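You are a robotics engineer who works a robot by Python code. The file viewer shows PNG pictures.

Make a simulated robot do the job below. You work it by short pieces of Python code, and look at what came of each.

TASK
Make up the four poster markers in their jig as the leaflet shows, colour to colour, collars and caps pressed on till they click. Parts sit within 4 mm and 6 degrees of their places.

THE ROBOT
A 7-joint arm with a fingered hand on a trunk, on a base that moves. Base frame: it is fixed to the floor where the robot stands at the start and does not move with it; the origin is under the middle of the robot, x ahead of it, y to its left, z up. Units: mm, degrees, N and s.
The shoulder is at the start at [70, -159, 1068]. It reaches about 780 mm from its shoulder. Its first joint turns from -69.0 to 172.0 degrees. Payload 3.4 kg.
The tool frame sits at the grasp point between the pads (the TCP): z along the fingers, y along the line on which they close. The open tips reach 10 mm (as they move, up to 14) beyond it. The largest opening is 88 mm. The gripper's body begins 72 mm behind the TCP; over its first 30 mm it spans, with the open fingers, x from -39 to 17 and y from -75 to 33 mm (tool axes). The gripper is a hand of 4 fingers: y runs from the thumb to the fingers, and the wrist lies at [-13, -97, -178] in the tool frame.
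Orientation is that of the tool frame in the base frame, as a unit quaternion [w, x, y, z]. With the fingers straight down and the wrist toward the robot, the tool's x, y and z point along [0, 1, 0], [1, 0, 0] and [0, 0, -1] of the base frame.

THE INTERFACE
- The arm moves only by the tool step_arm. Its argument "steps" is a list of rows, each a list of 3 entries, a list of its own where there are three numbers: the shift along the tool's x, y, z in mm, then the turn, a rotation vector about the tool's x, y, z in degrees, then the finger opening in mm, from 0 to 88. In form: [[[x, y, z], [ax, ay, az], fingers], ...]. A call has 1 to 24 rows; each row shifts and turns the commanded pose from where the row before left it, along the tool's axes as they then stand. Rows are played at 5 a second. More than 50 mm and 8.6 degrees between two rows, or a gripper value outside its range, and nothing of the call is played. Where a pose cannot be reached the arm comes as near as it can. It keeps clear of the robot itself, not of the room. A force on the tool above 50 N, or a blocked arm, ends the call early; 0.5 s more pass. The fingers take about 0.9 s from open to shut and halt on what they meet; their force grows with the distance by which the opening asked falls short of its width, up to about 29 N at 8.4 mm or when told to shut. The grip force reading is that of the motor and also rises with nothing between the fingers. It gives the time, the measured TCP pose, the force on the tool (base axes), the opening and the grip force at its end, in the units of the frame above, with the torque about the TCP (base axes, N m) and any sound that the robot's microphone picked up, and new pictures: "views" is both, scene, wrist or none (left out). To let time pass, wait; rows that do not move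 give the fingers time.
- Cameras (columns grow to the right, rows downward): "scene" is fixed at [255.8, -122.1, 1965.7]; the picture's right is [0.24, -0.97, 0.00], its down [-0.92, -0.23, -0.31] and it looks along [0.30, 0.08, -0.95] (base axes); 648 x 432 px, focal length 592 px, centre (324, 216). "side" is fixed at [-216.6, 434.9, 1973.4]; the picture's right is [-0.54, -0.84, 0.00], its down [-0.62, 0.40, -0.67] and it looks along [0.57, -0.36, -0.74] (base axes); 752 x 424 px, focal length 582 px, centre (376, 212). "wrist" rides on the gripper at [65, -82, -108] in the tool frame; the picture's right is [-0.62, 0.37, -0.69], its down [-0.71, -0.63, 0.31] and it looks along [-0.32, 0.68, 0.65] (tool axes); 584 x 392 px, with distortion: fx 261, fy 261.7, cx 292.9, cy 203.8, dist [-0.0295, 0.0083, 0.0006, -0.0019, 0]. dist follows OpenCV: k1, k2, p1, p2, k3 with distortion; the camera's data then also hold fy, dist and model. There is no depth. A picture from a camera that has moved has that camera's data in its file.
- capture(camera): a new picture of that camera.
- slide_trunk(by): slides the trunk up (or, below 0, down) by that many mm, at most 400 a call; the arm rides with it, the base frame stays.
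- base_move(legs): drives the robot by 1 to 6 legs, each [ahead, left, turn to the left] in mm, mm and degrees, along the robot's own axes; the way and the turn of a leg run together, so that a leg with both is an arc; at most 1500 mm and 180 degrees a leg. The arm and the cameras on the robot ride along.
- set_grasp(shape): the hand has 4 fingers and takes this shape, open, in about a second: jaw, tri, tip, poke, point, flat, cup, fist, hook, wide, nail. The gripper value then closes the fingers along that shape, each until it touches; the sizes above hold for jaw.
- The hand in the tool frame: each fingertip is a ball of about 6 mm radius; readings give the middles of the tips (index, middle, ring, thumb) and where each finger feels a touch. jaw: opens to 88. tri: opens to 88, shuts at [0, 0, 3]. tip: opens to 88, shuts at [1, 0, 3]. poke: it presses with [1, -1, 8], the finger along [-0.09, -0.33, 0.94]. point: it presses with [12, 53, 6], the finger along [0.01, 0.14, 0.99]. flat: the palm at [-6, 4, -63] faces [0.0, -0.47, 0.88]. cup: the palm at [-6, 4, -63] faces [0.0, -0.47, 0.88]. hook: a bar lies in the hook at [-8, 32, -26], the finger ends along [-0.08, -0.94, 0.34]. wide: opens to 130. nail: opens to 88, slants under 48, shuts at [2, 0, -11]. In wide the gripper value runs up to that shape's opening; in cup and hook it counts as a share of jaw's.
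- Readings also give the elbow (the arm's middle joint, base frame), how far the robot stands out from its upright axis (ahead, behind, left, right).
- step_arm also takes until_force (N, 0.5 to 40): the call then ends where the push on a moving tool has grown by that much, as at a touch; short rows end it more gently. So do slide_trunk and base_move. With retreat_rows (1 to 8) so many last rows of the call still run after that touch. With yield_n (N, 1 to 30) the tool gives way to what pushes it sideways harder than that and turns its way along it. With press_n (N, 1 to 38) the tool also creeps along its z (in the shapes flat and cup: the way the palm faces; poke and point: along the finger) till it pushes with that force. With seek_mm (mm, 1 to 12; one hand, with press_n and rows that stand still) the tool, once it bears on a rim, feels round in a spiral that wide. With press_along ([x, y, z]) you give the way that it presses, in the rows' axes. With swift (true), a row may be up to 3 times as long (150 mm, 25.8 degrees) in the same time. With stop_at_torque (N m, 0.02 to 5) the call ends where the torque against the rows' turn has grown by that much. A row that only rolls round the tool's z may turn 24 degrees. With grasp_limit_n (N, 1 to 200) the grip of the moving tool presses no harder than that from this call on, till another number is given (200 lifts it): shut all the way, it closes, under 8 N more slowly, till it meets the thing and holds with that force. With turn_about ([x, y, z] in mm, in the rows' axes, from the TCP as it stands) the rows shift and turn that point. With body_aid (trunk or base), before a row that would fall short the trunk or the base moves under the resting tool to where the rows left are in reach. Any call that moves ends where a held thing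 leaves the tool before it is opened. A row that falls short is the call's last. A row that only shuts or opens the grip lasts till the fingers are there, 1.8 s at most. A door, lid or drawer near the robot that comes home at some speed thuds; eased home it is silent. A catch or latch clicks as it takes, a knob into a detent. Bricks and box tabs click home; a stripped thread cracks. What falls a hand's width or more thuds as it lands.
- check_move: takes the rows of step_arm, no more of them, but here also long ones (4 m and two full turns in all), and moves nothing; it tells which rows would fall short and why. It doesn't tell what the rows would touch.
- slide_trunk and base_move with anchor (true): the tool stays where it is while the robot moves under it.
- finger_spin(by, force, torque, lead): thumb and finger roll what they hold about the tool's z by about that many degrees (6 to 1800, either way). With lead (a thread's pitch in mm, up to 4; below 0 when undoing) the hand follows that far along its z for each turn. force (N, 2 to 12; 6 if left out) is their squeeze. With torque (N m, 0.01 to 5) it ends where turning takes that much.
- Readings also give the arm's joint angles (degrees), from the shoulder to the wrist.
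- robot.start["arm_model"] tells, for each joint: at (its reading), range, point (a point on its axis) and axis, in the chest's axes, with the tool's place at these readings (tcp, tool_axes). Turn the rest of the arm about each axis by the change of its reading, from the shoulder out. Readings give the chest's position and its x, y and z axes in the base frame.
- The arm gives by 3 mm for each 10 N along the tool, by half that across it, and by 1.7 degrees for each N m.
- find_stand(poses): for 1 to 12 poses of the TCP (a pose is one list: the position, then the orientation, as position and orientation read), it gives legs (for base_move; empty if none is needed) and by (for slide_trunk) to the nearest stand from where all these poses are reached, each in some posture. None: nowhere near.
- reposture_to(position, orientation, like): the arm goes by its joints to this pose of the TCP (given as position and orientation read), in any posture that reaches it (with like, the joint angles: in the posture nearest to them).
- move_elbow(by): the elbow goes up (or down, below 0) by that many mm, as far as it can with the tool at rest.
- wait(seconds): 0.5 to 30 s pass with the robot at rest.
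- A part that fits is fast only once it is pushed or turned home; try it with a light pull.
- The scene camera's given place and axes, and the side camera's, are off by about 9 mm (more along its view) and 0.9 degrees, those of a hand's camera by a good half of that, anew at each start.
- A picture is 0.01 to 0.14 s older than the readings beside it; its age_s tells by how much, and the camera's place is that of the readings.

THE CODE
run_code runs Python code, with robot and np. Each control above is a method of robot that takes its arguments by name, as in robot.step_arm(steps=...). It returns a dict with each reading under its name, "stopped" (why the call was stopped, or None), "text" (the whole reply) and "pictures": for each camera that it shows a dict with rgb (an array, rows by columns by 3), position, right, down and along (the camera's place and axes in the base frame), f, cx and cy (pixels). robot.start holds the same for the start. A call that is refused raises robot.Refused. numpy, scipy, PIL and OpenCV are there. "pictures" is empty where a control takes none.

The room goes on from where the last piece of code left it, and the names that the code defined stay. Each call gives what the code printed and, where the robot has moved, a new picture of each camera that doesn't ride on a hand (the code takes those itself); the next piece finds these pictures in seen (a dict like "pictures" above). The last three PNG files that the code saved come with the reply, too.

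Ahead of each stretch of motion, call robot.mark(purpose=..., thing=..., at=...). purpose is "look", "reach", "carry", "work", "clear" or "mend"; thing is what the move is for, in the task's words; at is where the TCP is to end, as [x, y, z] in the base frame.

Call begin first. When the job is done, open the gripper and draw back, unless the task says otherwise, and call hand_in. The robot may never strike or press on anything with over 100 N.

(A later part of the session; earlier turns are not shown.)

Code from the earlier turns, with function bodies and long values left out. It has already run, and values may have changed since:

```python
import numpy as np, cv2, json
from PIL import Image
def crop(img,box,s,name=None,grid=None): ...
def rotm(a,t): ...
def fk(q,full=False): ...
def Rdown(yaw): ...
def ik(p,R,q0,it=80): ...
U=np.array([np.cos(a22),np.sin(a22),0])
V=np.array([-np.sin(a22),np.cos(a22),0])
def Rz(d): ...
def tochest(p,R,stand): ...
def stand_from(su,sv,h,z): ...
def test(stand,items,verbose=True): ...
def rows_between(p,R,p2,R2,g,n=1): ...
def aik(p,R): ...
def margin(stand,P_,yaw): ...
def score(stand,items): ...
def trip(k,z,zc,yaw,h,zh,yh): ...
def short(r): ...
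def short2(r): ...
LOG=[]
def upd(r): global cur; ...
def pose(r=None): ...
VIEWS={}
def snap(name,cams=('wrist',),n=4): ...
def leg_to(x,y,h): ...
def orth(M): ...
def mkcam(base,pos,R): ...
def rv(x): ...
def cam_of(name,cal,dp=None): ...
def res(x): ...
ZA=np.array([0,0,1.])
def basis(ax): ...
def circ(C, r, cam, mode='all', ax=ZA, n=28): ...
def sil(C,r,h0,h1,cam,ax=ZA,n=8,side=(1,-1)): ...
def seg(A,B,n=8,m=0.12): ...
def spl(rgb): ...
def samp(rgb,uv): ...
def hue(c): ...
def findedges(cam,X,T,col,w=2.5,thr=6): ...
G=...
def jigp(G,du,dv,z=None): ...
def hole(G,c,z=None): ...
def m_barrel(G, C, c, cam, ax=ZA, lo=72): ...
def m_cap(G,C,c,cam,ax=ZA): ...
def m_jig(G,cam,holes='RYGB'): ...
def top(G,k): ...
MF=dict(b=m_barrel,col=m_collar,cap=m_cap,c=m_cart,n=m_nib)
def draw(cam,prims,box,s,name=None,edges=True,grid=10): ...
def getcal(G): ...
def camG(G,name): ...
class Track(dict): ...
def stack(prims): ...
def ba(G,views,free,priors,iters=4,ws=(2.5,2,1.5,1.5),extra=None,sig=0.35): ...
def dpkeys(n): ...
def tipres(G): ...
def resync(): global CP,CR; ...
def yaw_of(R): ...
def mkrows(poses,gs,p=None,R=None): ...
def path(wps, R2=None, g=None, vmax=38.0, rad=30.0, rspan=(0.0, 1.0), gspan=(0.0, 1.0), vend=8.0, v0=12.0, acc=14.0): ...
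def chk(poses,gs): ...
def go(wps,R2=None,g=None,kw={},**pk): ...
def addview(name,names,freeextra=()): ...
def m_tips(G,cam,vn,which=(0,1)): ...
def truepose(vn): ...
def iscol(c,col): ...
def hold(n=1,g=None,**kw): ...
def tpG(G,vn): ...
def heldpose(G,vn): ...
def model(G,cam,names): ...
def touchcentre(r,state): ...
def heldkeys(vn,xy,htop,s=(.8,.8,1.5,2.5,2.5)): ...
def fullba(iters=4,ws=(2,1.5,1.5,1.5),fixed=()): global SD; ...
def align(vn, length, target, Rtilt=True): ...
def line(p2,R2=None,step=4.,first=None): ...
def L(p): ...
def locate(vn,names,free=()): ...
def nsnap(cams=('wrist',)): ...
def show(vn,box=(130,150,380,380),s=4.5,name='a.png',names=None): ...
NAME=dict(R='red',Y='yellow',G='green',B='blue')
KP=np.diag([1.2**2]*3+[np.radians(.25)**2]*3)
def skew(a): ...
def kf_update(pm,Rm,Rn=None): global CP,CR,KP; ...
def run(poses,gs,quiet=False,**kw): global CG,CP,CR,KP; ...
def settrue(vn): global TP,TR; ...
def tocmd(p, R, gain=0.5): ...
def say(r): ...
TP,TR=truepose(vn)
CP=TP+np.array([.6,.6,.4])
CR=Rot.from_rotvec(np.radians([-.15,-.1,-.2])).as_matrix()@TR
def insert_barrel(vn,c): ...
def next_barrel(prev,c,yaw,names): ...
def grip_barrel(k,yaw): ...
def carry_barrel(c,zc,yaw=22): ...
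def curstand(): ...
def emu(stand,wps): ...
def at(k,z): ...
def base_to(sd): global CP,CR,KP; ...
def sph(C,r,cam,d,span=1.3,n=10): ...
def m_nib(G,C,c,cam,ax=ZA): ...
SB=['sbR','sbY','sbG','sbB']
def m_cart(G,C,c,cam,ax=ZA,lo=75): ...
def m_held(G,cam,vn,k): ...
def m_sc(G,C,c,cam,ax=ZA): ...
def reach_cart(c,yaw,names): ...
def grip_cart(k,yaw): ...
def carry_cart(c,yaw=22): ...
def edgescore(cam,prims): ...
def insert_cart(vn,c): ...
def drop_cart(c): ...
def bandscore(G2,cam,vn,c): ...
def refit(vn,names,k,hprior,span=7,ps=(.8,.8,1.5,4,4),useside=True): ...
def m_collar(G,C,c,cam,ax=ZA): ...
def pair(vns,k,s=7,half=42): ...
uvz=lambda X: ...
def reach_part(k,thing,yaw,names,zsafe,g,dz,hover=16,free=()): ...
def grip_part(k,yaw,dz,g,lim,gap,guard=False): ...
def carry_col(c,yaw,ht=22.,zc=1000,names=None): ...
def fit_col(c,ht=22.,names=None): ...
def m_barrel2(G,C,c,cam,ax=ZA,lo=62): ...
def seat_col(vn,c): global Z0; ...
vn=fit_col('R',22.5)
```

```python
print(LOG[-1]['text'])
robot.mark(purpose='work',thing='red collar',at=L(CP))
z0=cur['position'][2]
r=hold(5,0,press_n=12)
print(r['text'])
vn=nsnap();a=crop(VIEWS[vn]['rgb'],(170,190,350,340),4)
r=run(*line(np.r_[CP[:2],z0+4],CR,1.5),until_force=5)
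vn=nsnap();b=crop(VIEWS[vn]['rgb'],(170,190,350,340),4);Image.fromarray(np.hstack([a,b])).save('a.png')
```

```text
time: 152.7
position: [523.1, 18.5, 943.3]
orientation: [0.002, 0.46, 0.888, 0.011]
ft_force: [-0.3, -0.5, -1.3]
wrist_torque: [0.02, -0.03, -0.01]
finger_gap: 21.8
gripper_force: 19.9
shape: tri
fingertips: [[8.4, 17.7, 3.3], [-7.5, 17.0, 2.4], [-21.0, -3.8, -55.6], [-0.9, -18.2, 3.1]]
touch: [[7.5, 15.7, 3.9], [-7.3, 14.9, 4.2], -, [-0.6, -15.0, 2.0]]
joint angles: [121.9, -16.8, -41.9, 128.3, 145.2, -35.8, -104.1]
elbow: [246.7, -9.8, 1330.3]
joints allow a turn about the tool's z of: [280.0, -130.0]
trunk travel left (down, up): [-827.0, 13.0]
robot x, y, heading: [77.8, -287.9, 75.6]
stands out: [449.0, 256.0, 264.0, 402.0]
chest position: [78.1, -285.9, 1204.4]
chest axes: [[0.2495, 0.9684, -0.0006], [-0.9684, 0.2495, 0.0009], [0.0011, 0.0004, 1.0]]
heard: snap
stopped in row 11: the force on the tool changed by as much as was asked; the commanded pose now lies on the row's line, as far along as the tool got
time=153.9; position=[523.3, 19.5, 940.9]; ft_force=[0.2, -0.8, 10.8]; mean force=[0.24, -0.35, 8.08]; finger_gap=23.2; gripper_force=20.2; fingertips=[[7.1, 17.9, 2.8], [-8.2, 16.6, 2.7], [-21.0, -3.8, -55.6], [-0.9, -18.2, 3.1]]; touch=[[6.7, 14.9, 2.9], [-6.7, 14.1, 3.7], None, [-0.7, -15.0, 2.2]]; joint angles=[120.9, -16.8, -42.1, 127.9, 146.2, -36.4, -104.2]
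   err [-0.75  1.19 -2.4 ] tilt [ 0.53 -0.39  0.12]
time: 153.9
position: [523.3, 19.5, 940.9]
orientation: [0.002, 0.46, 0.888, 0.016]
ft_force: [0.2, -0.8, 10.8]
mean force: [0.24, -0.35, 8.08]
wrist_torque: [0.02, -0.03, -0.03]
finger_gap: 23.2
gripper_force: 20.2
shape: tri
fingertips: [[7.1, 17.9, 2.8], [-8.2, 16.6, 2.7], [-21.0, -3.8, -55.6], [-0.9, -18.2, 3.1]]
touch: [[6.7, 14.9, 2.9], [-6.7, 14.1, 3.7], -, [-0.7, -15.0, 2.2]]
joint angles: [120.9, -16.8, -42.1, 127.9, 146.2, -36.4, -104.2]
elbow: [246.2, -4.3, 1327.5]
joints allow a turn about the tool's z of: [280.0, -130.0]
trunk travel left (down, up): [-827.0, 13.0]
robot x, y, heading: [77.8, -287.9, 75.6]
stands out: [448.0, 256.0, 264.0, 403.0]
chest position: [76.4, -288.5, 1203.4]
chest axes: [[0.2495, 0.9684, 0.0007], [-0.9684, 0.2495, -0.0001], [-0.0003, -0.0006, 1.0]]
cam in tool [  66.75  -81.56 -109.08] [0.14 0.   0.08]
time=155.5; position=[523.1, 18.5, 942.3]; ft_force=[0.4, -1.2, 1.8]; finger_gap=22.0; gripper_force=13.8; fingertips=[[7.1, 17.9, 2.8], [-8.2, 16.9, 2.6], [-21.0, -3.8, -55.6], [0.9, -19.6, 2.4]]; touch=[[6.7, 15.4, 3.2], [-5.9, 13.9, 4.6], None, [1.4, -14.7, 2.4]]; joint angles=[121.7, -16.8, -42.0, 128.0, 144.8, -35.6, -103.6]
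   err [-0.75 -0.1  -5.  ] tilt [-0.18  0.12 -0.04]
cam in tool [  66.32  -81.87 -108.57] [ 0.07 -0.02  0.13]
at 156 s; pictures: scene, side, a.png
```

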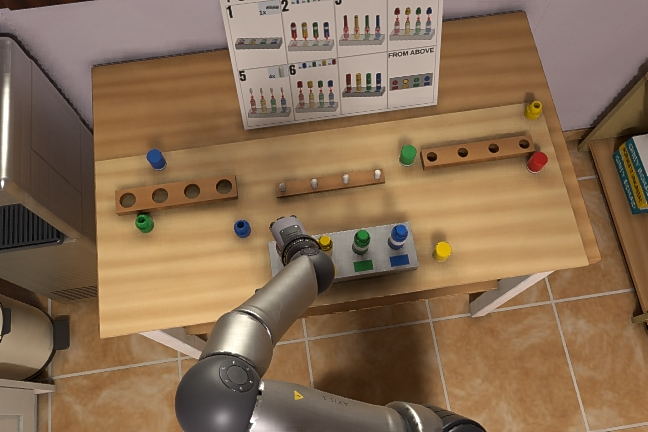

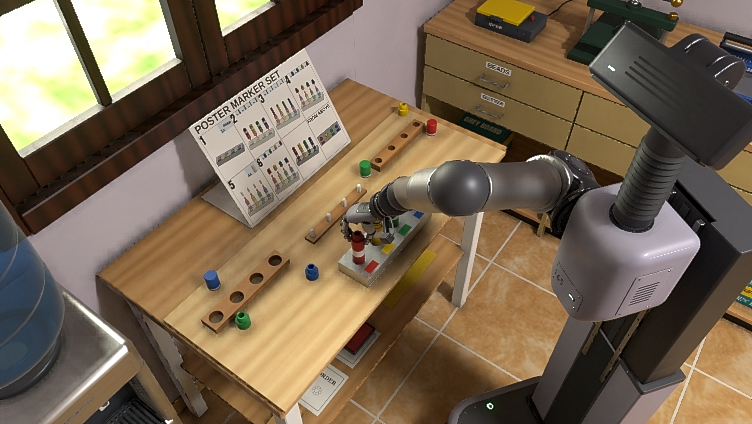

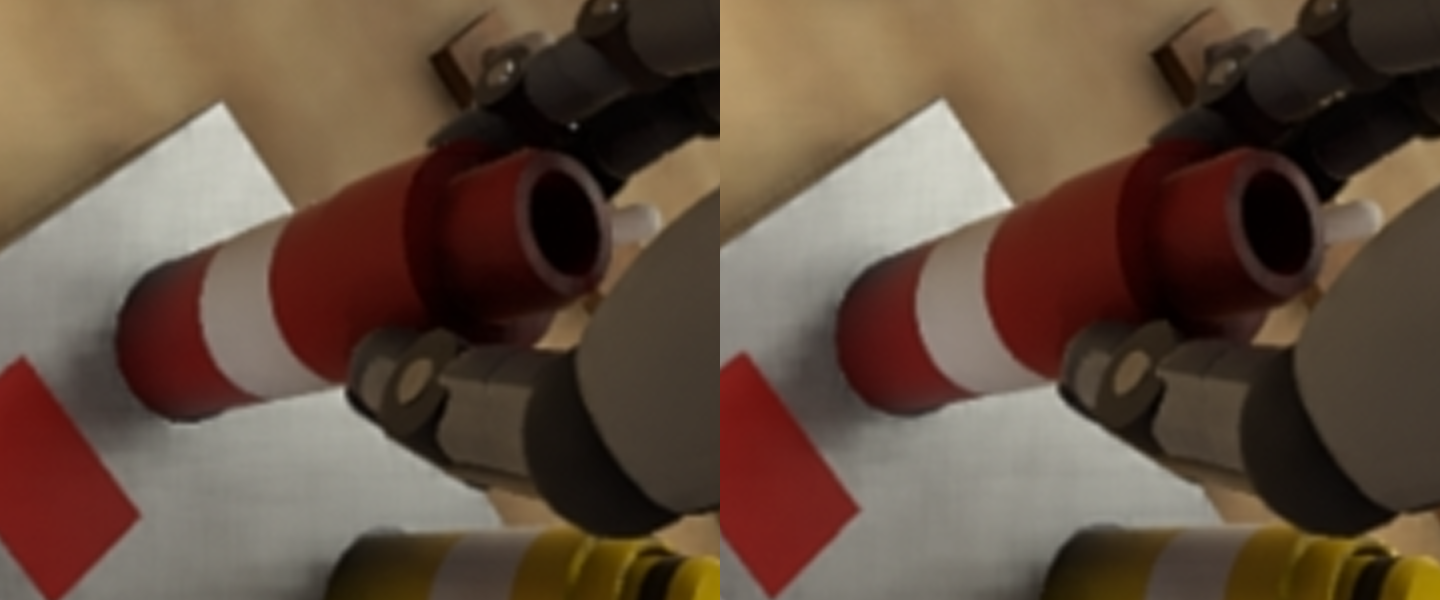

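```python
CP[2]=941.8;KP[2,2]=4.
r=run(*line(np.r_[CP[:2],947.5],CR,1.9),until_force=5)
vn=nsnap();locate(vn,['jig:','sbY','sbG'])
def barrel_z(vn,c):
    G2=dict(G);ba(G2,{vn:['sb'+c]},['sb_top','sb%sx'%c,'sb%sy'%c],{'sb%sx'%c:(G['sb%sx'%c],.3),'sb%sy'%c:(G['sb%sy'%c],.3),'sb_top':(G['sb_top'],20)},5,ws=(6,4,2,1.5));return G2['sb_top']-G['sb_top']
print('barrel risen by',barrel_z(vn,'R'))
show(vn,(170,190,350,340),6,names=['sbR','jig:']);
```

```text
time=157.0; position=[523.3, 19.2, 947.6]; ft_force=[-0.7, 0.2, -0.7]; finger_gap=22.7; gripper_force=13.7; fingertips=[[7.1, 17.9, 2.8], [-7.1, 17.3, 3.2], [-21.0, -3.8, -55.6], [0.2, -19.1, 3.3]]; touch=[[6.3, 15.0, 3.0], [-4.8, 14.1, 3.6], None, [1.1, -15.1, 2.6]]; joint angles=[122.9, -16.8, -42.1, 128.3, 143.6, -35.0, -103.1]
   err [-0.39  0.62  0.1 ] tilt [-0.27  0.16 -0.04]
cam in tool [  65.7   -81.7  -107.78] [-0.12 -0.13  0.06]
{'38_wrist': (71, 0.12)}
38_wrist [-0.07  0.08 -0.49  0.02 -0.04  0.07]
true-cmd [-0.39  0.57 -0.47] [-0.22  0.11  0.03]
{'38_wrist': (26, 0.12)}
barrel risen by 3.2370424567560576
at 157 s; pictures: scene, side, a.png
```

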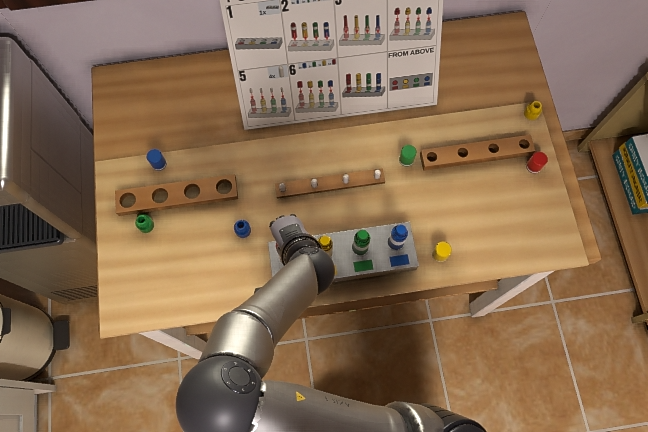

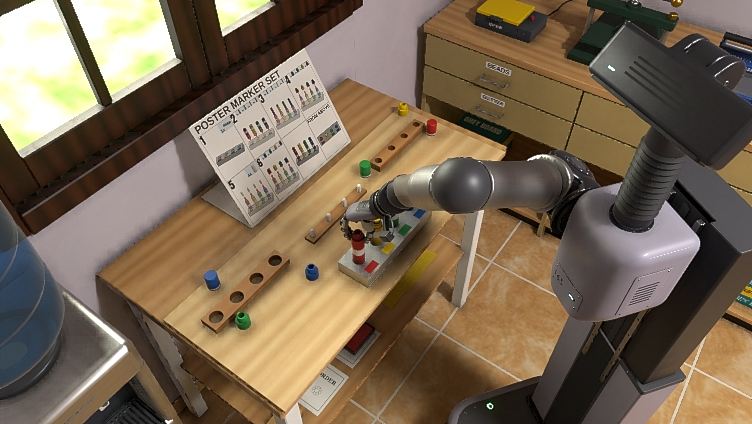

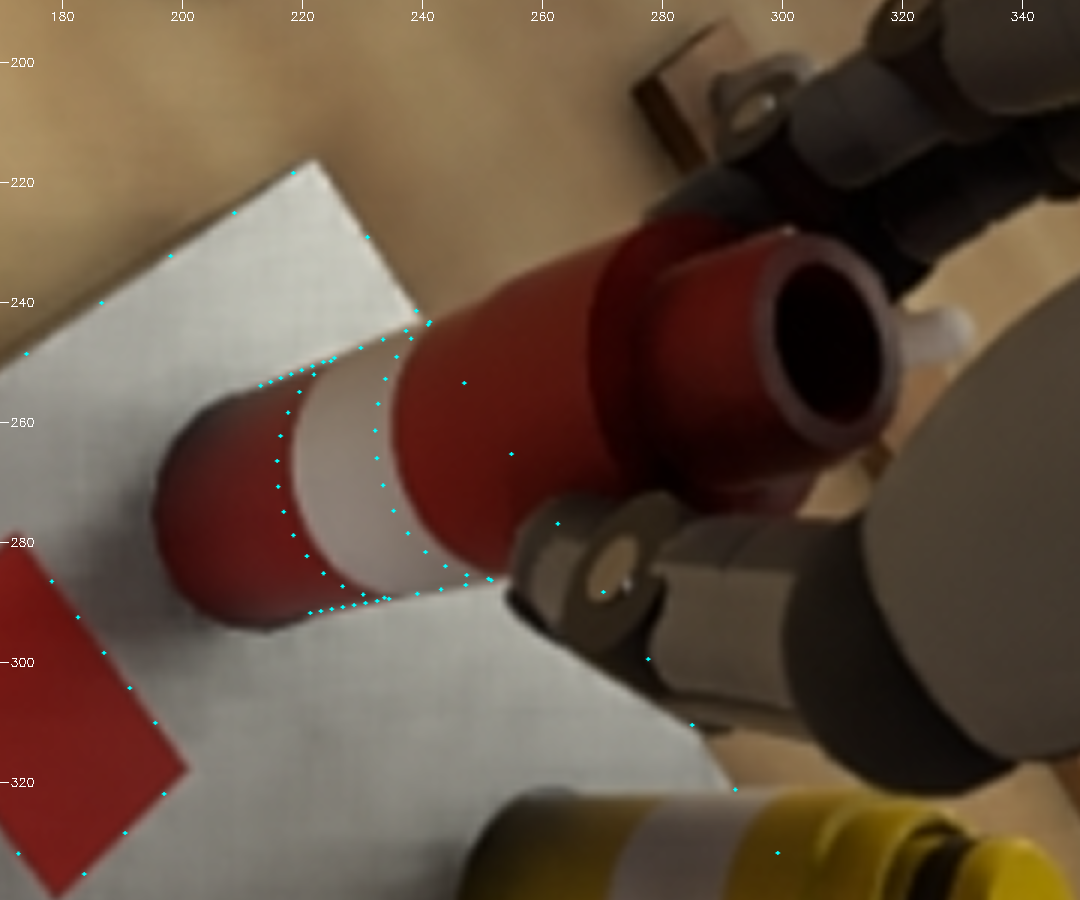

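```python
r=run(*line(np.r_[CP[:2],943.0],CR,1.5),until_force=3)
robot.mark(purpose='clear',thing='red collar',at=L(CP+[0,0,50]))
hold(1,48,quiet=True)
go([CP+[0,0,44],CP+U*70-V*70+[0,0,58]],Rdown(20),48,rad=14,rspan=(.35,1))
vn=nsnap(('wrist','scene','side'));VC=vn
for su,sv,hd in[(150,-465,76),(160,-450,76),(165,-430,76),(150,-480,76)]:
    sd=stand_from(su,sv,hd,curstand()[3]);print(su,sv,np.round(sd),short2(emu(sd,[(at('colY',930),0),(at('colY',845),0),(at('colY',1000),0)])),margin(sd,at('colY',845),0)[1])
crop(VIEWS[vn]['rgb'],(0,0,584,392),2.3,'a.png',50);
```

```text
time=158.4; position=[522.5, 17.6, 941.5]; ft_force=[-1.2, -0.5, -0.3]; finger_gap=22.7; gripper_force=14.0; fingertips=[[7.1, 17.9, 2.8], [-7.1, 17.3, 3.2], [-21.0, -3.8, -55.6], [0.2, -19.1, 3.3]]; touch=[[6.8, 15.2, 3.3], [-5.3, 14.3, 3.8], None, [0.6, -14.8, 2.6]]; joint angles=[121.8, -16.8, -42.2, 128.3, 144.6, -35.9, -103.5]
   err [-1.12 -1.11 -1.5 ] tilt [-0.24  0.15 -0.03]
time=161.8; position=[613.3, -22.6, 999.8]; ft_force=[-0.4, 0.6, 0.1]; finger_gap=50.9; gripper_force=0.0; fingertips=[[6.9, 29.7, 4.3], [-6.4, 30.3, 3.2], [-20.8, -5.6, -46.8], [0.0, -31.5, 3.1]]; joint angles=[137.9, 2.3, -46.1, 119.1, 123.9, -14.8, -95.1]
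   err [-1.25 -2.43 -0.52] tilt [-0.09  0.07 -0.05]
cam in tool [  67.31  -79.85 -108.75] [ 0.09 -0.15  0.22]
150 -465 [ 144. -405.   76. 1204.] row 2 (row 2: the arm is stretched; short by 25.0 mm and 0.0 degrees None
160 -450 [ 148. -387.   76. 1204.] row 2 (row 2: the arm is stretched; short by 20.0 mm and 0.0 degrees None
165 -430 [ 145. -367.   76. 1204.] row 2 (row 2: the arm is stretched; short by 39.0 mm and 0.0 degrees None
150 -480 [ 150. -419.   76. 1204.] row 2 (row 2: the arm is stretched; short by 5.0 mm and 0.0 degrees None
at 162 s; pictures: scene, side, a.png
```

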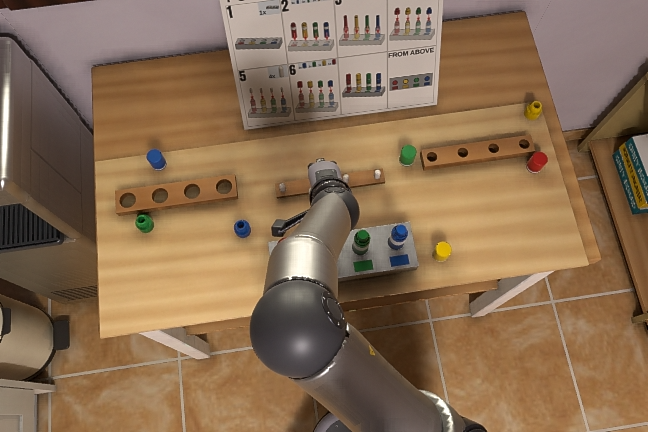

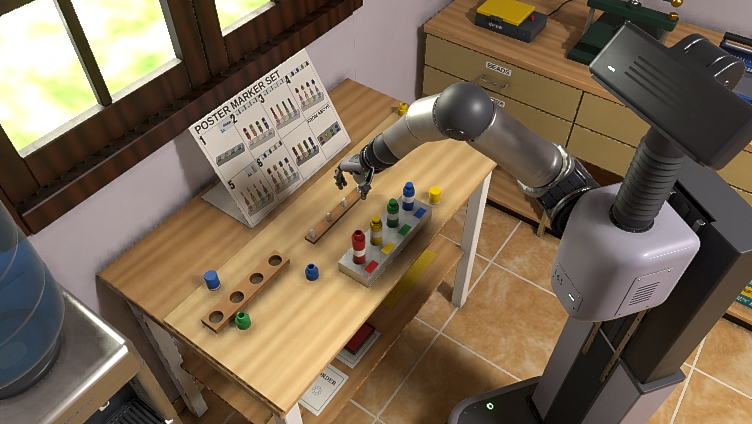

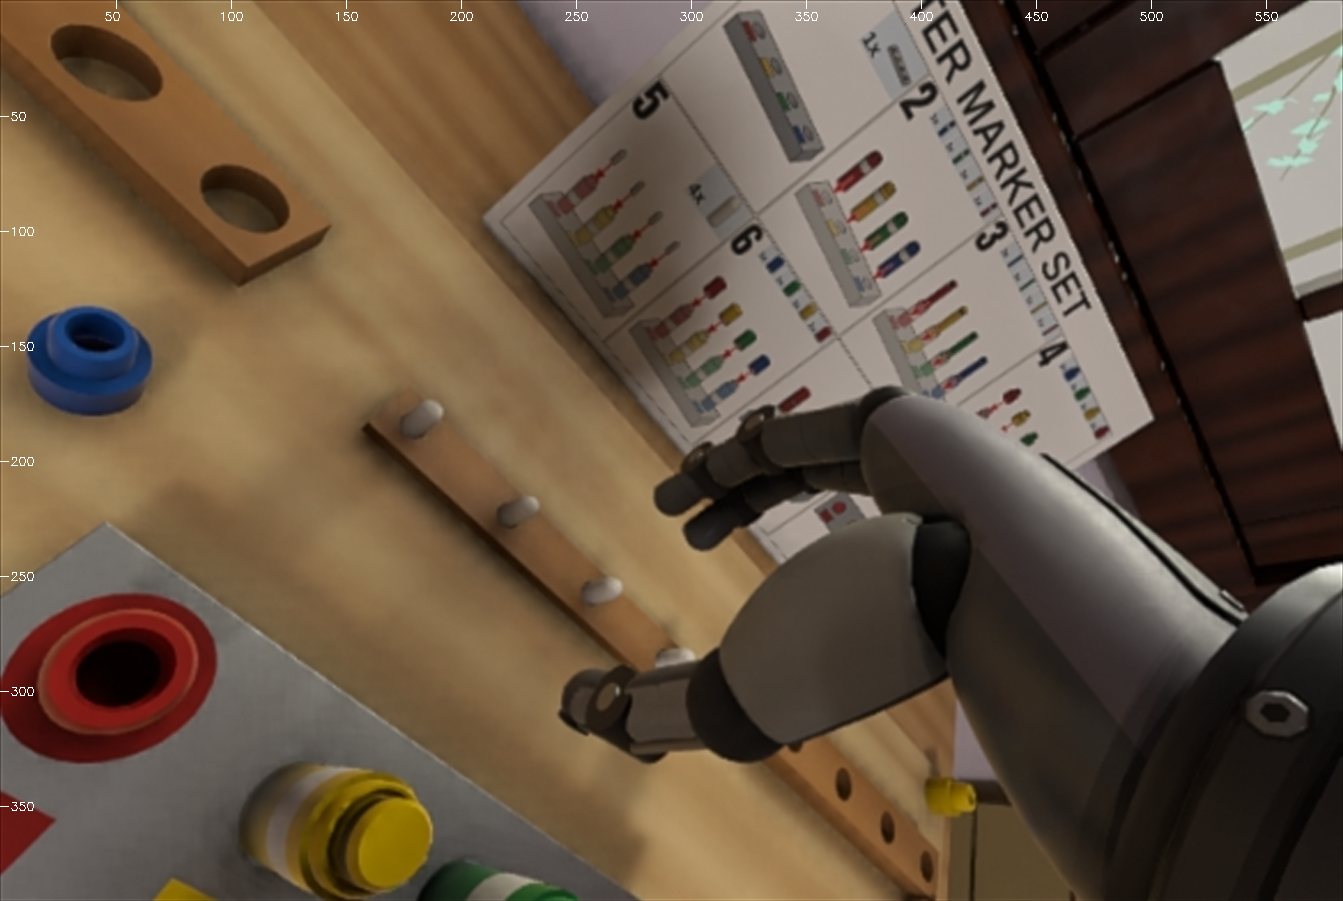

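```python
SR=stand_from(182,-490,76,curstand()[3]);print(np.round(SR),short2(emu(SR,[(at('colY',930),0),(at('colY',845),0),(at('colY',1000),0)])),margin(SR,at('colY',845),0)[1])
tc=top(G,'colY')
robot.mark(purpose='reach',thing='yellow collar',at=L(tc+[0,0,-19]))
base_to(SR)
go([tc+[0,0,70],tc+[0,0,16]],Rdown(2),46,rad=40,rspan=(0,.85))
vn=nsnap();names=['colY','capR'];locate(vn,names);print('top in tool',TR.T@(tc-TP));show(vn,(100,150,380,392),4.2,names=names);
```

```text
[ 183. -416.   76. 1204.] ok [ 57.84  48.87 -62.64  47.54 127.83 -43.62 -40.1 ]
base (179.8, -412.2, 76.0, 1203.5) stopped None err [-4.14 -0.01  0.26]
time=167.8; position=[964.4, -404.7, 880.2]; ft_force=[0.3, 0.0, -0.5]; finger_gap=45.4; gripper_force=0.0; fingertips=[[7.2, 29.4, 2.3], [-7.2, 29.6, 2.9], [-20.8, -5.9, -46.2], [0.4, -29.7, 2.9]]; joint angles=[109.9, 66.0, -46.7, 52.2, 72.3, -21.6, -51.6]
   err [ 0.45 -0.79  0.04] tilt [-0.16  0.16  0.11]
cam in tool [  65.94  -81.93 -108.95] [0.05 0.07 0.1 ]
{'40_wrist': (58, 0.12)}
40_wrist [ 0.24  1.1  -0.47  0.01  0.01 -0.  ]
true-cmd [ 0.45  0.68 -0.49] [-0.11  0.13  0.09]
top in tool [-0.24 -0.65 15.56]
at 168 s; pictures: scene, side, a.png
```

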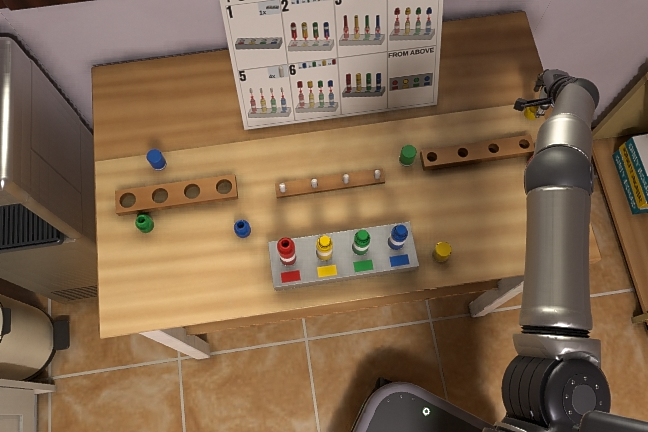

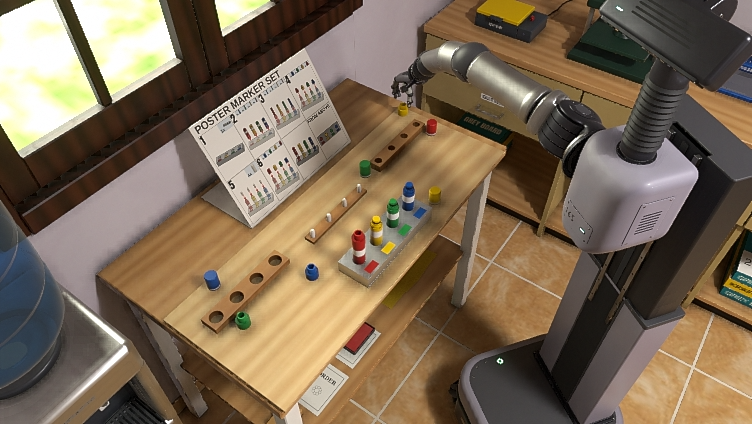

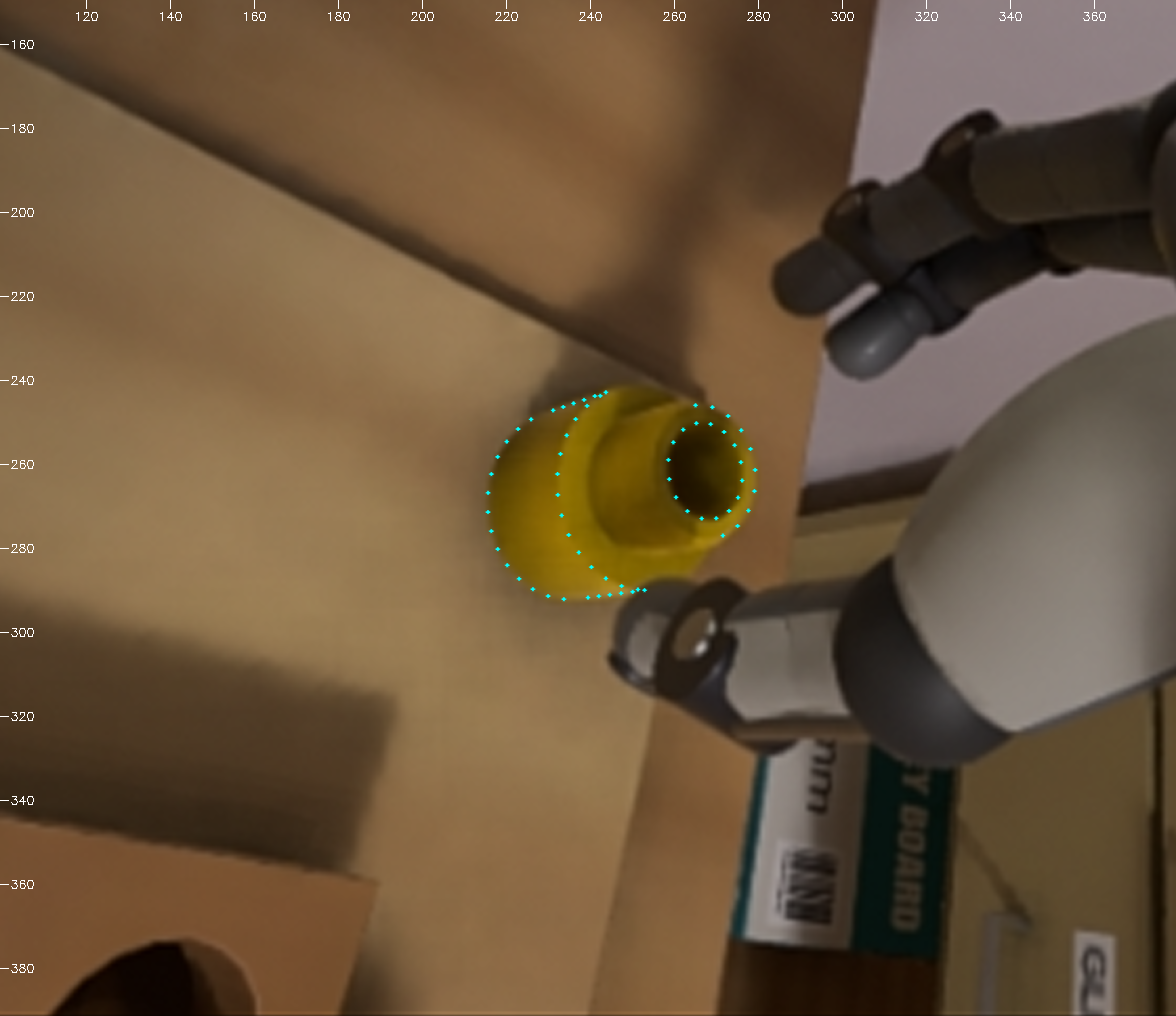

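```python
grip_part('colY',2,-19,44,20,(20,30))
h=top(G,'sbY')
robot.mark(purpose='carry',thing='yellow collar',at=L(h+[0,0,9]))
SL2=stand_from(148,-65,76,curstand()[3]);print(np.round(SL2))
a=curstand();M=Rz(a[2]-SL2[2]);back=M@(np.r_[h[:2],0]+U*70-V*60-[SL2[0],SL2[1],0])+[a[0],a[1],0];print(back,back@U,back@V)
go([CP+[0,0,90],np.r_[back[:2],1005]],Rdown(18),rad=60,rspan=(.2,1),v0=8,acc=10)
for w in [[(at('hY',1000),22),(at('hY',940),22),(at('hY',1000),22)]+trip('colG',845,1000,82,'hG',940,22),
          trip('colB',845,1000,22,'hB',940,22)+trip('n1',850,1000,22,'hR',965,22),
          trip('n4',850,1000,10,'hB',965,22)+trip('capB',855,1030,35,'hB',970,22)]:
    print(short2(emu(SL2,w)))
```

```text
time=170.4; position=[964.3, -403.3, 846.5]; ft_force=[0.5, 0.0, 0.2]; mean force=[0.07, -0.2, 0.25]; finger_gap=23.7; gripper_force=19.9; fingertips=[[7.1, 17.6, 2.8], [-8.1, 17.3, 3.1], [-20.6, -6.2, -48.5], [0.5, -19.4, 2.3]]; touch=[[7.3, 13.2, 2.8], [-6.8, 14.7, 3.3], None, [1.5, -15.4, 1.9]]; joint angles=[95.9, 69.5, -31.1, 45.9, 68.6, -19.4, -49.0]
   err [0.37 0.63 0.71] tilt [-0.16  0.35  0.23]
[  -8.  -35.   76. 1205.]
[ 825.48 -452.86    0.  ] 595.7217650852203 -729.1175585057384
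time=173.1; position=[824.8, -453.5, 1004.9]; ft_force=[0.2, -1.0, 0.5]; finger_gap=21.6; gripper_force=20.0; fingertips=[[6.7, 17.0, 3.8], [-8.1, 17.3, 3.1], [-20.8, -3.8, -55.5], [0.5, -19.4, 2.3]]; touch=[[7.2, 13.9, 3.4], [-7.4, 14.2, 2.7], None, [1.1, -15.9, 2.1]]; joint angles=[149.5, 41.1, -90.4, 102.5, 98.5, -43.8, -105.9]
   err [-0.68 -0.64 -0.1 ] tilt [ 0.28 -0.2  -0.02]
ok
ok
ok
at 173 s; pictures: scene, side
```

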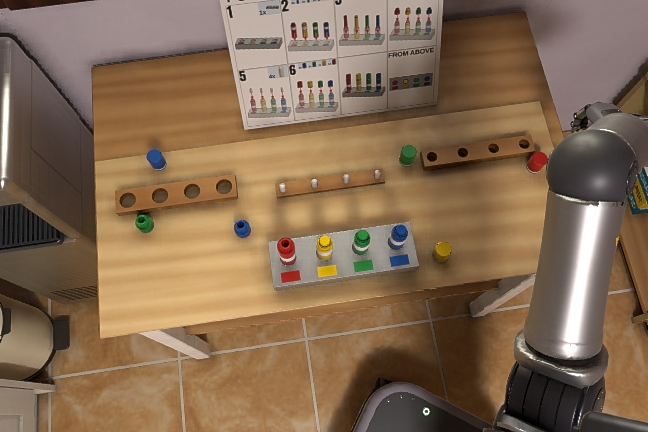

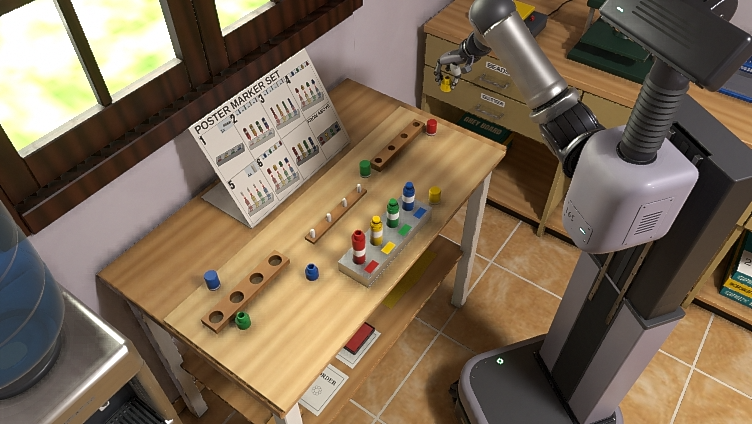

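```python
base_to(SL2)
go([np.r_[h[:2],1000],np.r_[h[:2],G['sc_top']+G['col_h']-21.5+3+6]],Rdown(22),rad=22)
def fit_col(c,ht=22.,names=None):
    h=top(G,'sb'+c);vn=nsnap(('wrist','side'))
    C,ax=refit(vn,names or ['jig:']+SB,'col'+c,hprior=(touchcentre(15.3,cur)*.5,ht),span=3,ps=(.7,.7,1.2,1.5,1.5),useside=False);print('foot - barrel top',C-ax*G['col_h']-h,'axis',np.degrees(ax[:2]))
    show(vn,(170,190,350,340),7,names=['held:%s:col%s'%(vn,c),'sb'+c,'jig:']);settrue(vn);return vn
vn=fit_col('Y',21.)
```

```text
base (-22.1, -36.9, 76.6, 1204.3) stopped None err [3.59 0.04 0.24]
time=178.5; position=[550.9, -45.6, 968.1]; ft_force=[0.1, 0.3, -0.3]; finger_gap=21.1; gripper_force=20.6; fingertips=[[7.9, 17.8, 2.9], [-6.3, 17.3, 3.1], [-20.8, -3.8, -55.5], [0.9, -19.3, 1.9]]; touch=[[7.7, 14.6, 3.0], [-4.4, 14.0, 3.5], None, [1.4, -15.8, 2.3]]; joint angles=[150.0, 37.4, -86.6, 120.9, 113.6, -45.9, -129.4]
   err [ 0.47  0.2  -1.46] tilt [ 0.1  -0.06  0.02]
cam in tool [  65.32  -80.24 -109.16] [ 0.13 -0.01  0.18]
{'41_wrist': (204, 0.25)}
start (np.float64(1796.4200972909641), np.float64(-1.5000000000000009), np.float64(2.9999999999999964))
{'41_wrist': (219, 0.25)}
41_wrist [ 0.39 -0.82  0.35  0.1   0.06  0.01] held [ 0.93  0.04 22.02 -0.43  1.06] sd [0.32 0.42 0.56 0.76 0.82]
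foot - barrel top [ 0.27  0.32 17.41] axis [ 1.14 -0.2 ]
true-cmd [ 0.63 -0.72 -0.7 ] [0.18 0.03 0.03]
at 178 s; pictures: scene, side, a.png
```

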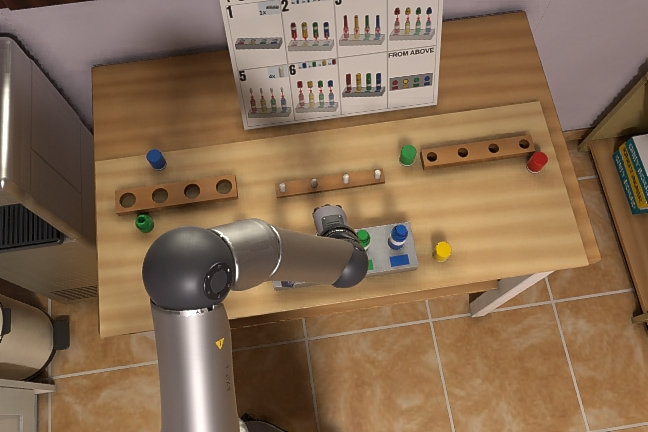

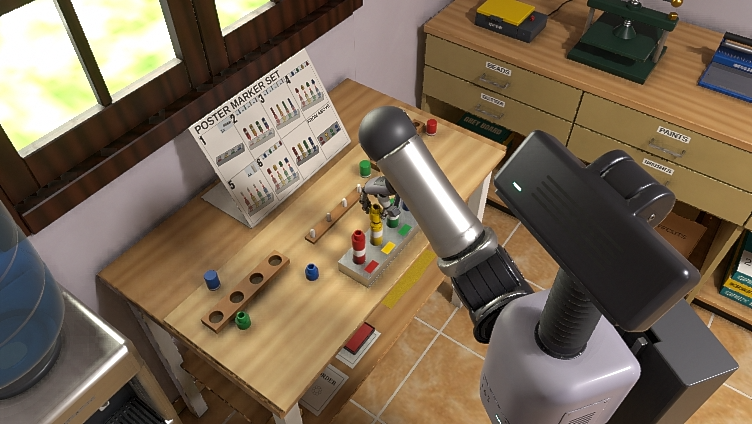

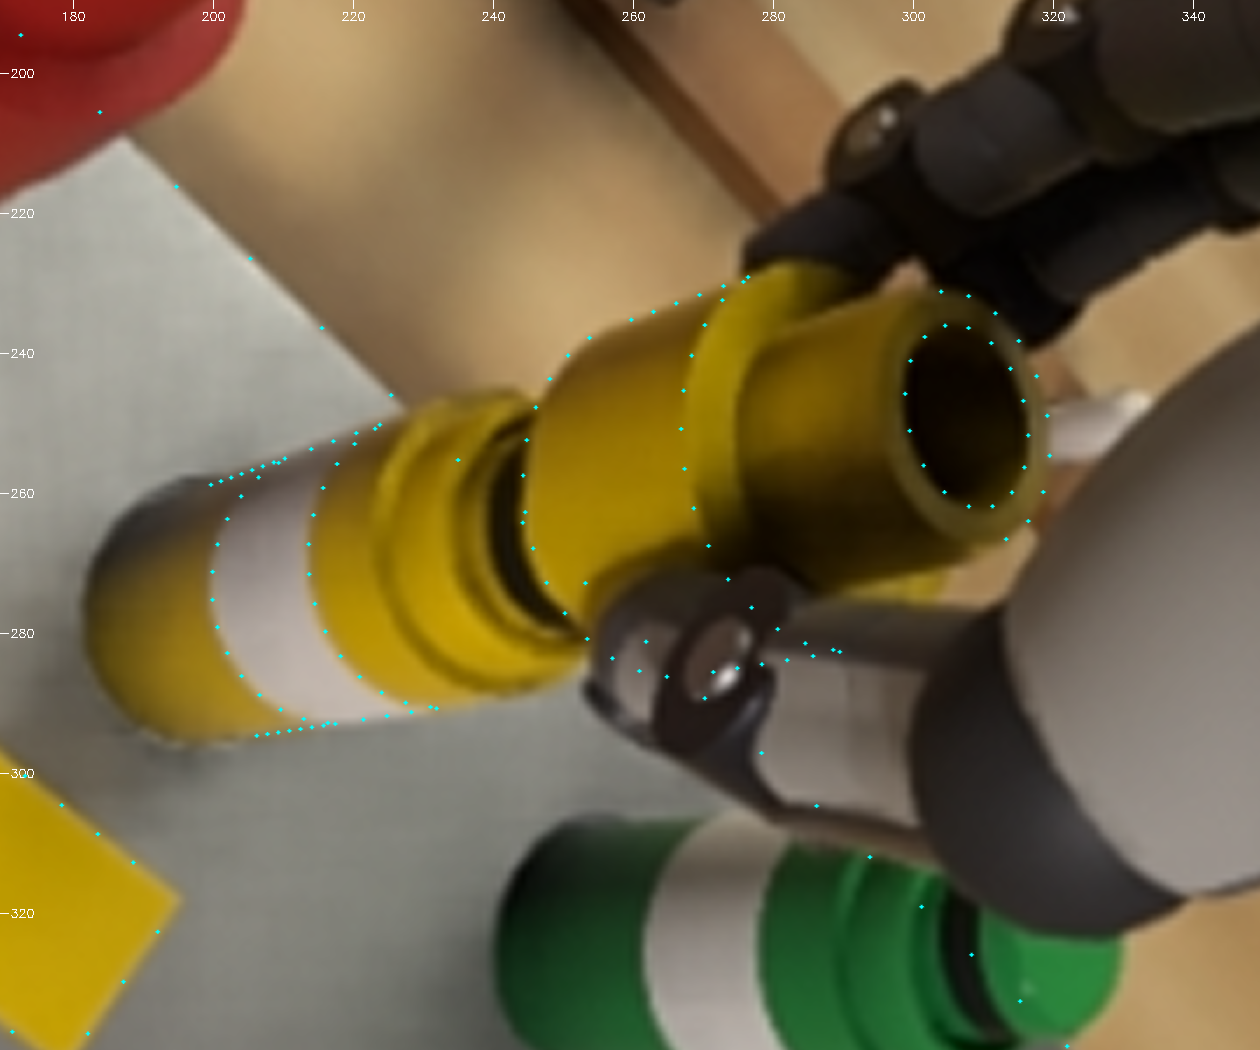

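```python
def seat_col(vn,c):
    settrue(vn);h=top(G,'sb'+c);p2,R2=tocmd(*align(vn,G['col_h'],h+[0,0,14]))
    ps,gs=line(p2+[0,0,-12],R2,4,first=p2);ps+=[(p2+[0,0,-12-2*(i+1)],R2) for i in range(9)];gs=[0]*len(ps);assert chk(ps,gs)
    robot.mark(purpose='work',thing=NAME[c]+' collar',at=L(p2+[0,0,-22]))
    r=run(ps,gs,until_force=9)
    print('foot below barrel top',p2[2]-14-cur['position'][2],'heard',r.get('heard'));return r
def pull(c,others):
    z0=CP[2];r=run(*line(CP+[0,0,5.5],CR,2.),until_force=6,quiet=True);say(r)
    vn=nsnap();locate(vn,['jig:']+['sb'+o for o in others]);dz=barrel_z(vn,c);print('hand risen',TP[2]-z0,'barrel risen by',dz)
    show(vn,(170,190,350,340),5,'b.png',names=['sb'+c,'jig:']);return z0,dz
r=seat_col(vn,'Y')
assert r.get('heard')
z0,dz=pull('Y','RGB')
```

```text
true-cmd [ 0.63 -0.72 -0.7 ] [0.18 0.03 0.03]
stopped=stopped in row 13: the force on the tool changed by as much as was asked; the commanded pose now lies on the row's line, as far along as the tool got; time=181.6; position=[550.7, -46.5, 943.3]; ft_force=[-2.2, -0.4, 3.9]; finger_gap=21.1; gripper_force=20.0; fingertips=[[7.9, 17.8, 2.9], [-6.4, 16.0, 3.2], [-20.8, -3.8, -55.5], [0.9, -19.3, 1.9]]; touch=[[6.6, 14.4, 3.4], [-4.6, 14.2, 3.2], None, [1.8, -15.9, 2.5]]; joint angles=[148.2, 41.8, -83.4, 120.1, 120.3, -46.6, -135.8]; heard=snap
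   err [ 0.34 -0.18  7.9 ] tilt [-0.11  0.04 -0.1 ]
foot below barrel top 8.103644811111508 heard snap
time=182.7; position=[551.1, -46.8, 948.7]; ft_force=[-0.6, 0.2, -0.1]; finger_gap=21.1; gripper_force=20.3; fingertips=[[7.9, 17.8, 2.9], [-6.7, 17.4, 3.2], [-20.8, -3.8, -55.5], [0.9, -19.3, 1.9]]; touch=[[7.2, 14.3, 2.6], [-5.4, 14.1, 3.2], None, [2.2, -16.3, 2.2]]; joint angles=[148.4, 40.9, -84.2, 120.6, 119.4, -46.8, -135.0]
cam in tool [  65.59  -81.04 -108.46] [0.17 0.06 0.04]
{'42_wrist': (153, 0.25)}
42_wrist [ 0.13  0.06 -0.85  0.12  0.07 -0.02]
true-cmd [ 0.57 -0.23 -0.9 ] [ 0.04  0.1  -0.  ]
{'42_wrist': (21, 0.12)}
hand risen 4.552988344184314 barrel risen by 5.926312984253286
at 183 s; pictures: scene, side, b.png
```

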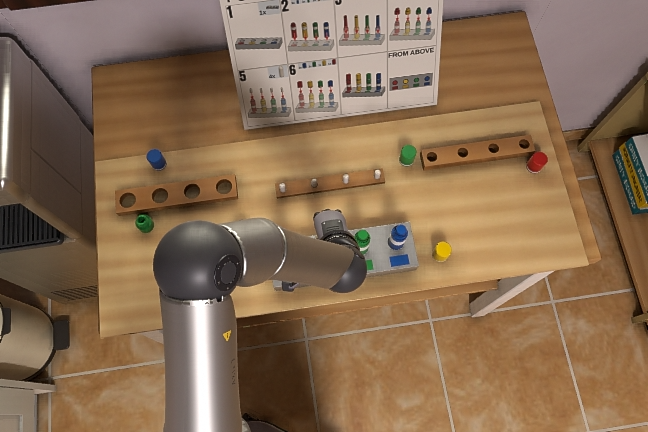

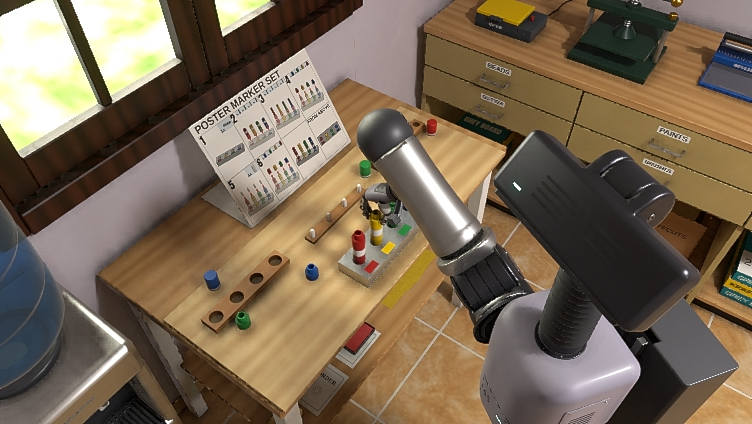

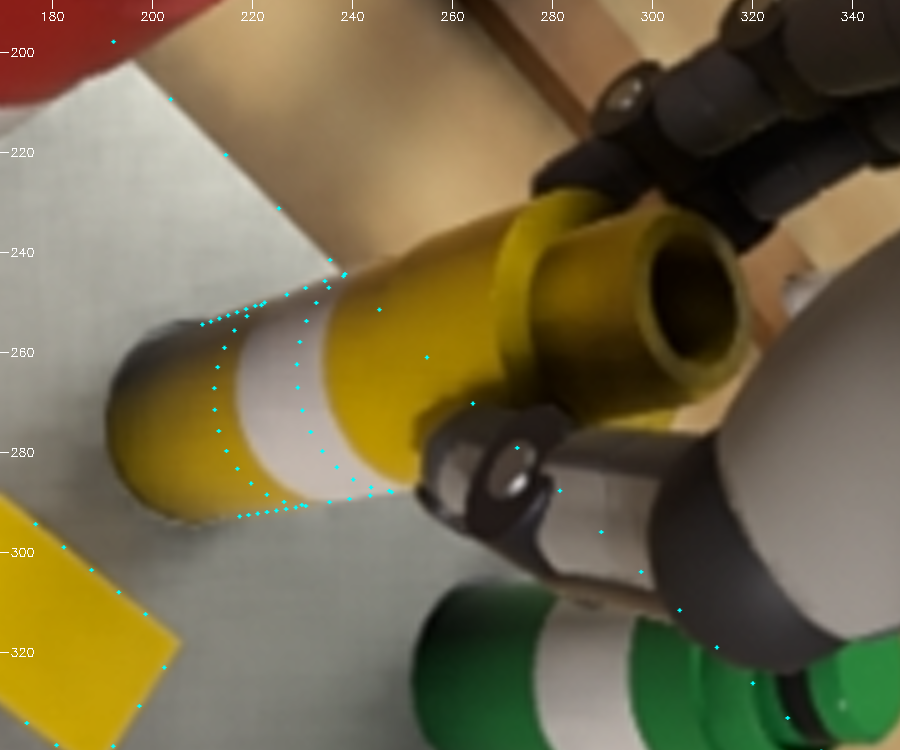

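```python
def setdown(z0,thing,g=48):
    r=run(*line(np.r_[CP[:2],z0+0.3],CR,2.),until_force=3,quiet=True)
    robot.mark(purpose='clear',thing=thing,at=L(CP+[0,0,50]))
    hold(1,g,quiet=True)
setdown(z0,'yellow collar')
def reach_part(k,thing,yaw,names,zsafe,g,dz,hover=16,free=(),r2=40):
    tc=top(G,k)
    robot.mark(purpose='reach',thing=thing,at=L(tc+[0,0,dz]))
    go([np.r_[CP[:2],zsafe],np.r_[tc[:2],zsafe-8],tc+[0,0,hover]],Rdown(yaw),g,rad=[20,r2],rspan=(.1,.8),gspan=(.15,1))
    vn=nsnap();locate(vn,names,free);d=TR.T@(top(G,k)-TP);print('top in tool',d);show(vn,(130,150,380,380),3.5,'c.png',names=names);assert np.hypot(*d[:2])<4;return vn
vn=reach_part('colB','blue collar',8,['colB','capB','n1','jig:'],996,46,-19,r2=45)
grip_part('colB',8,-19,44,20,(19,30))
def carry_col(c,yaw,ht=22.,zc=1000,names=None):
    h=top(G,'sb'+c)
    robot.mark(purpose='carry',thing=NAME[c]+' collar',at=L(h+[0,0,9]))
    r=go([np.r_[CP[:2],zc],np.r_[h[:2],zc+2],np.r_[h[:2],G['sc_top']+G['col_h']-ht+3+6]],Rdown(yaw),rad=[55,20],rspan=(.25,.9),v0=8,acc=10)
    return fit_col(c,ht,names)
vn=carry_col('B',22)
```

```text
time=188.0; position=[567.1, 128.8, 880.3]; ft_force=[-0.4, 1.3, -0.2]; finger_gap=45.8; gripper_force=0.0; fingertips=[[7.5, 27.7, 4.3], [-8.0, 29.3, 2.8], [-21.0, -6.1, -47.2], [0.3, -30.5, 2.9]]; joint angles=[115.6, 21.6, -48.0, 111.7, 152.8, -28.8, -114.3]
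   err [0.96 1.95 0.14] tilt [ 0.17 -0.15 -0.13]
cam in tool [  64.44  -81.87 -108.58] [-0.05 -0.05  0.12]
{'43_wrist': (67, 0.12)}
43_wrist [-0.22  0.3   0.1  -0.02 -0.02  0.04]
true-cmd [0.42 1.78 0.12] [ 0.12 -0.14 -0.06]
top in tool [-2.16 -1.09 16.23]
time=190.6; position=[564.8, 126.1, 845.6]; ft_force=[-0.3, 0.1, -0.2]; mean force=[-0.05, -0.18, 0.24]; finger_gap=23.0; gripper_force=20.6; fingertips=[[7.8, 16.7, 3.3], [-6.5, 16.5, 2.5], [-21.1, -6.0, -49.6], [-0.5, -20.2, 2.4]]; touch=[[7.0, 13.1, 3.8], [-5.4, 13.0, 3.1], None, [0.2, -16.2, 2.5]]; joint angles=[106.0, 21.2, -45.3, 108.3, 156.0, -32.2, -110.9]
   err [-0.95  0.11  0.38] tilt [ 0.11 -0.12 -0.15]
time=194.3; position=[603.7, -175.7, 968.0]; ft_force=[-0.4, 0.1, -0.3]; finger_gap=19.2; gripper_force=19.8; fingertips=[[6.5, 16.6, 3.6], [-8.9, 14.4, 3.3], [-22.3, -4.0, -55.0], [-0.8, -18.9, 2.3]]; touch=[[5.8, 14.6, 4.4], [-5.4, 13.0, 4.1], None, [0.1, -16.0, 1.9]]; joint angles=[151.0, 58.0, -104.8, 94.3, 101.8, -60.3, -116.3]
   err [ 1.24 -0.45 -1.06] tilt [ 0.13 -0.22  0.02]
cam in tool [  65.56  -80.15 -107.82] [-0.01 -0.11  0.07]
{'44_wrist': (143, 0.12)}
start (np.float64(1730.7970918385465), np.float64(1.1999999999999975), np.float64(2.9999999999999964))
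{'44_wrist': (175, 0.12)}
44_wrist [ 1.11 -0.12 -1.19  0.01  0.06 -0.01] held [ 1.1  -0.11 23.04  0.92  1.27] sd [0.34 0.45 0.53 0.82 0.75]
foot - barrel top [ 1.69  0.14 16.79] axis [0.67 1.19]
true-cmd [ 2.07 -0.47 -1.93] [ 0.11 -0.14 -0.02]
at 194 s; pictures: scene, side, c.png, a.png
```

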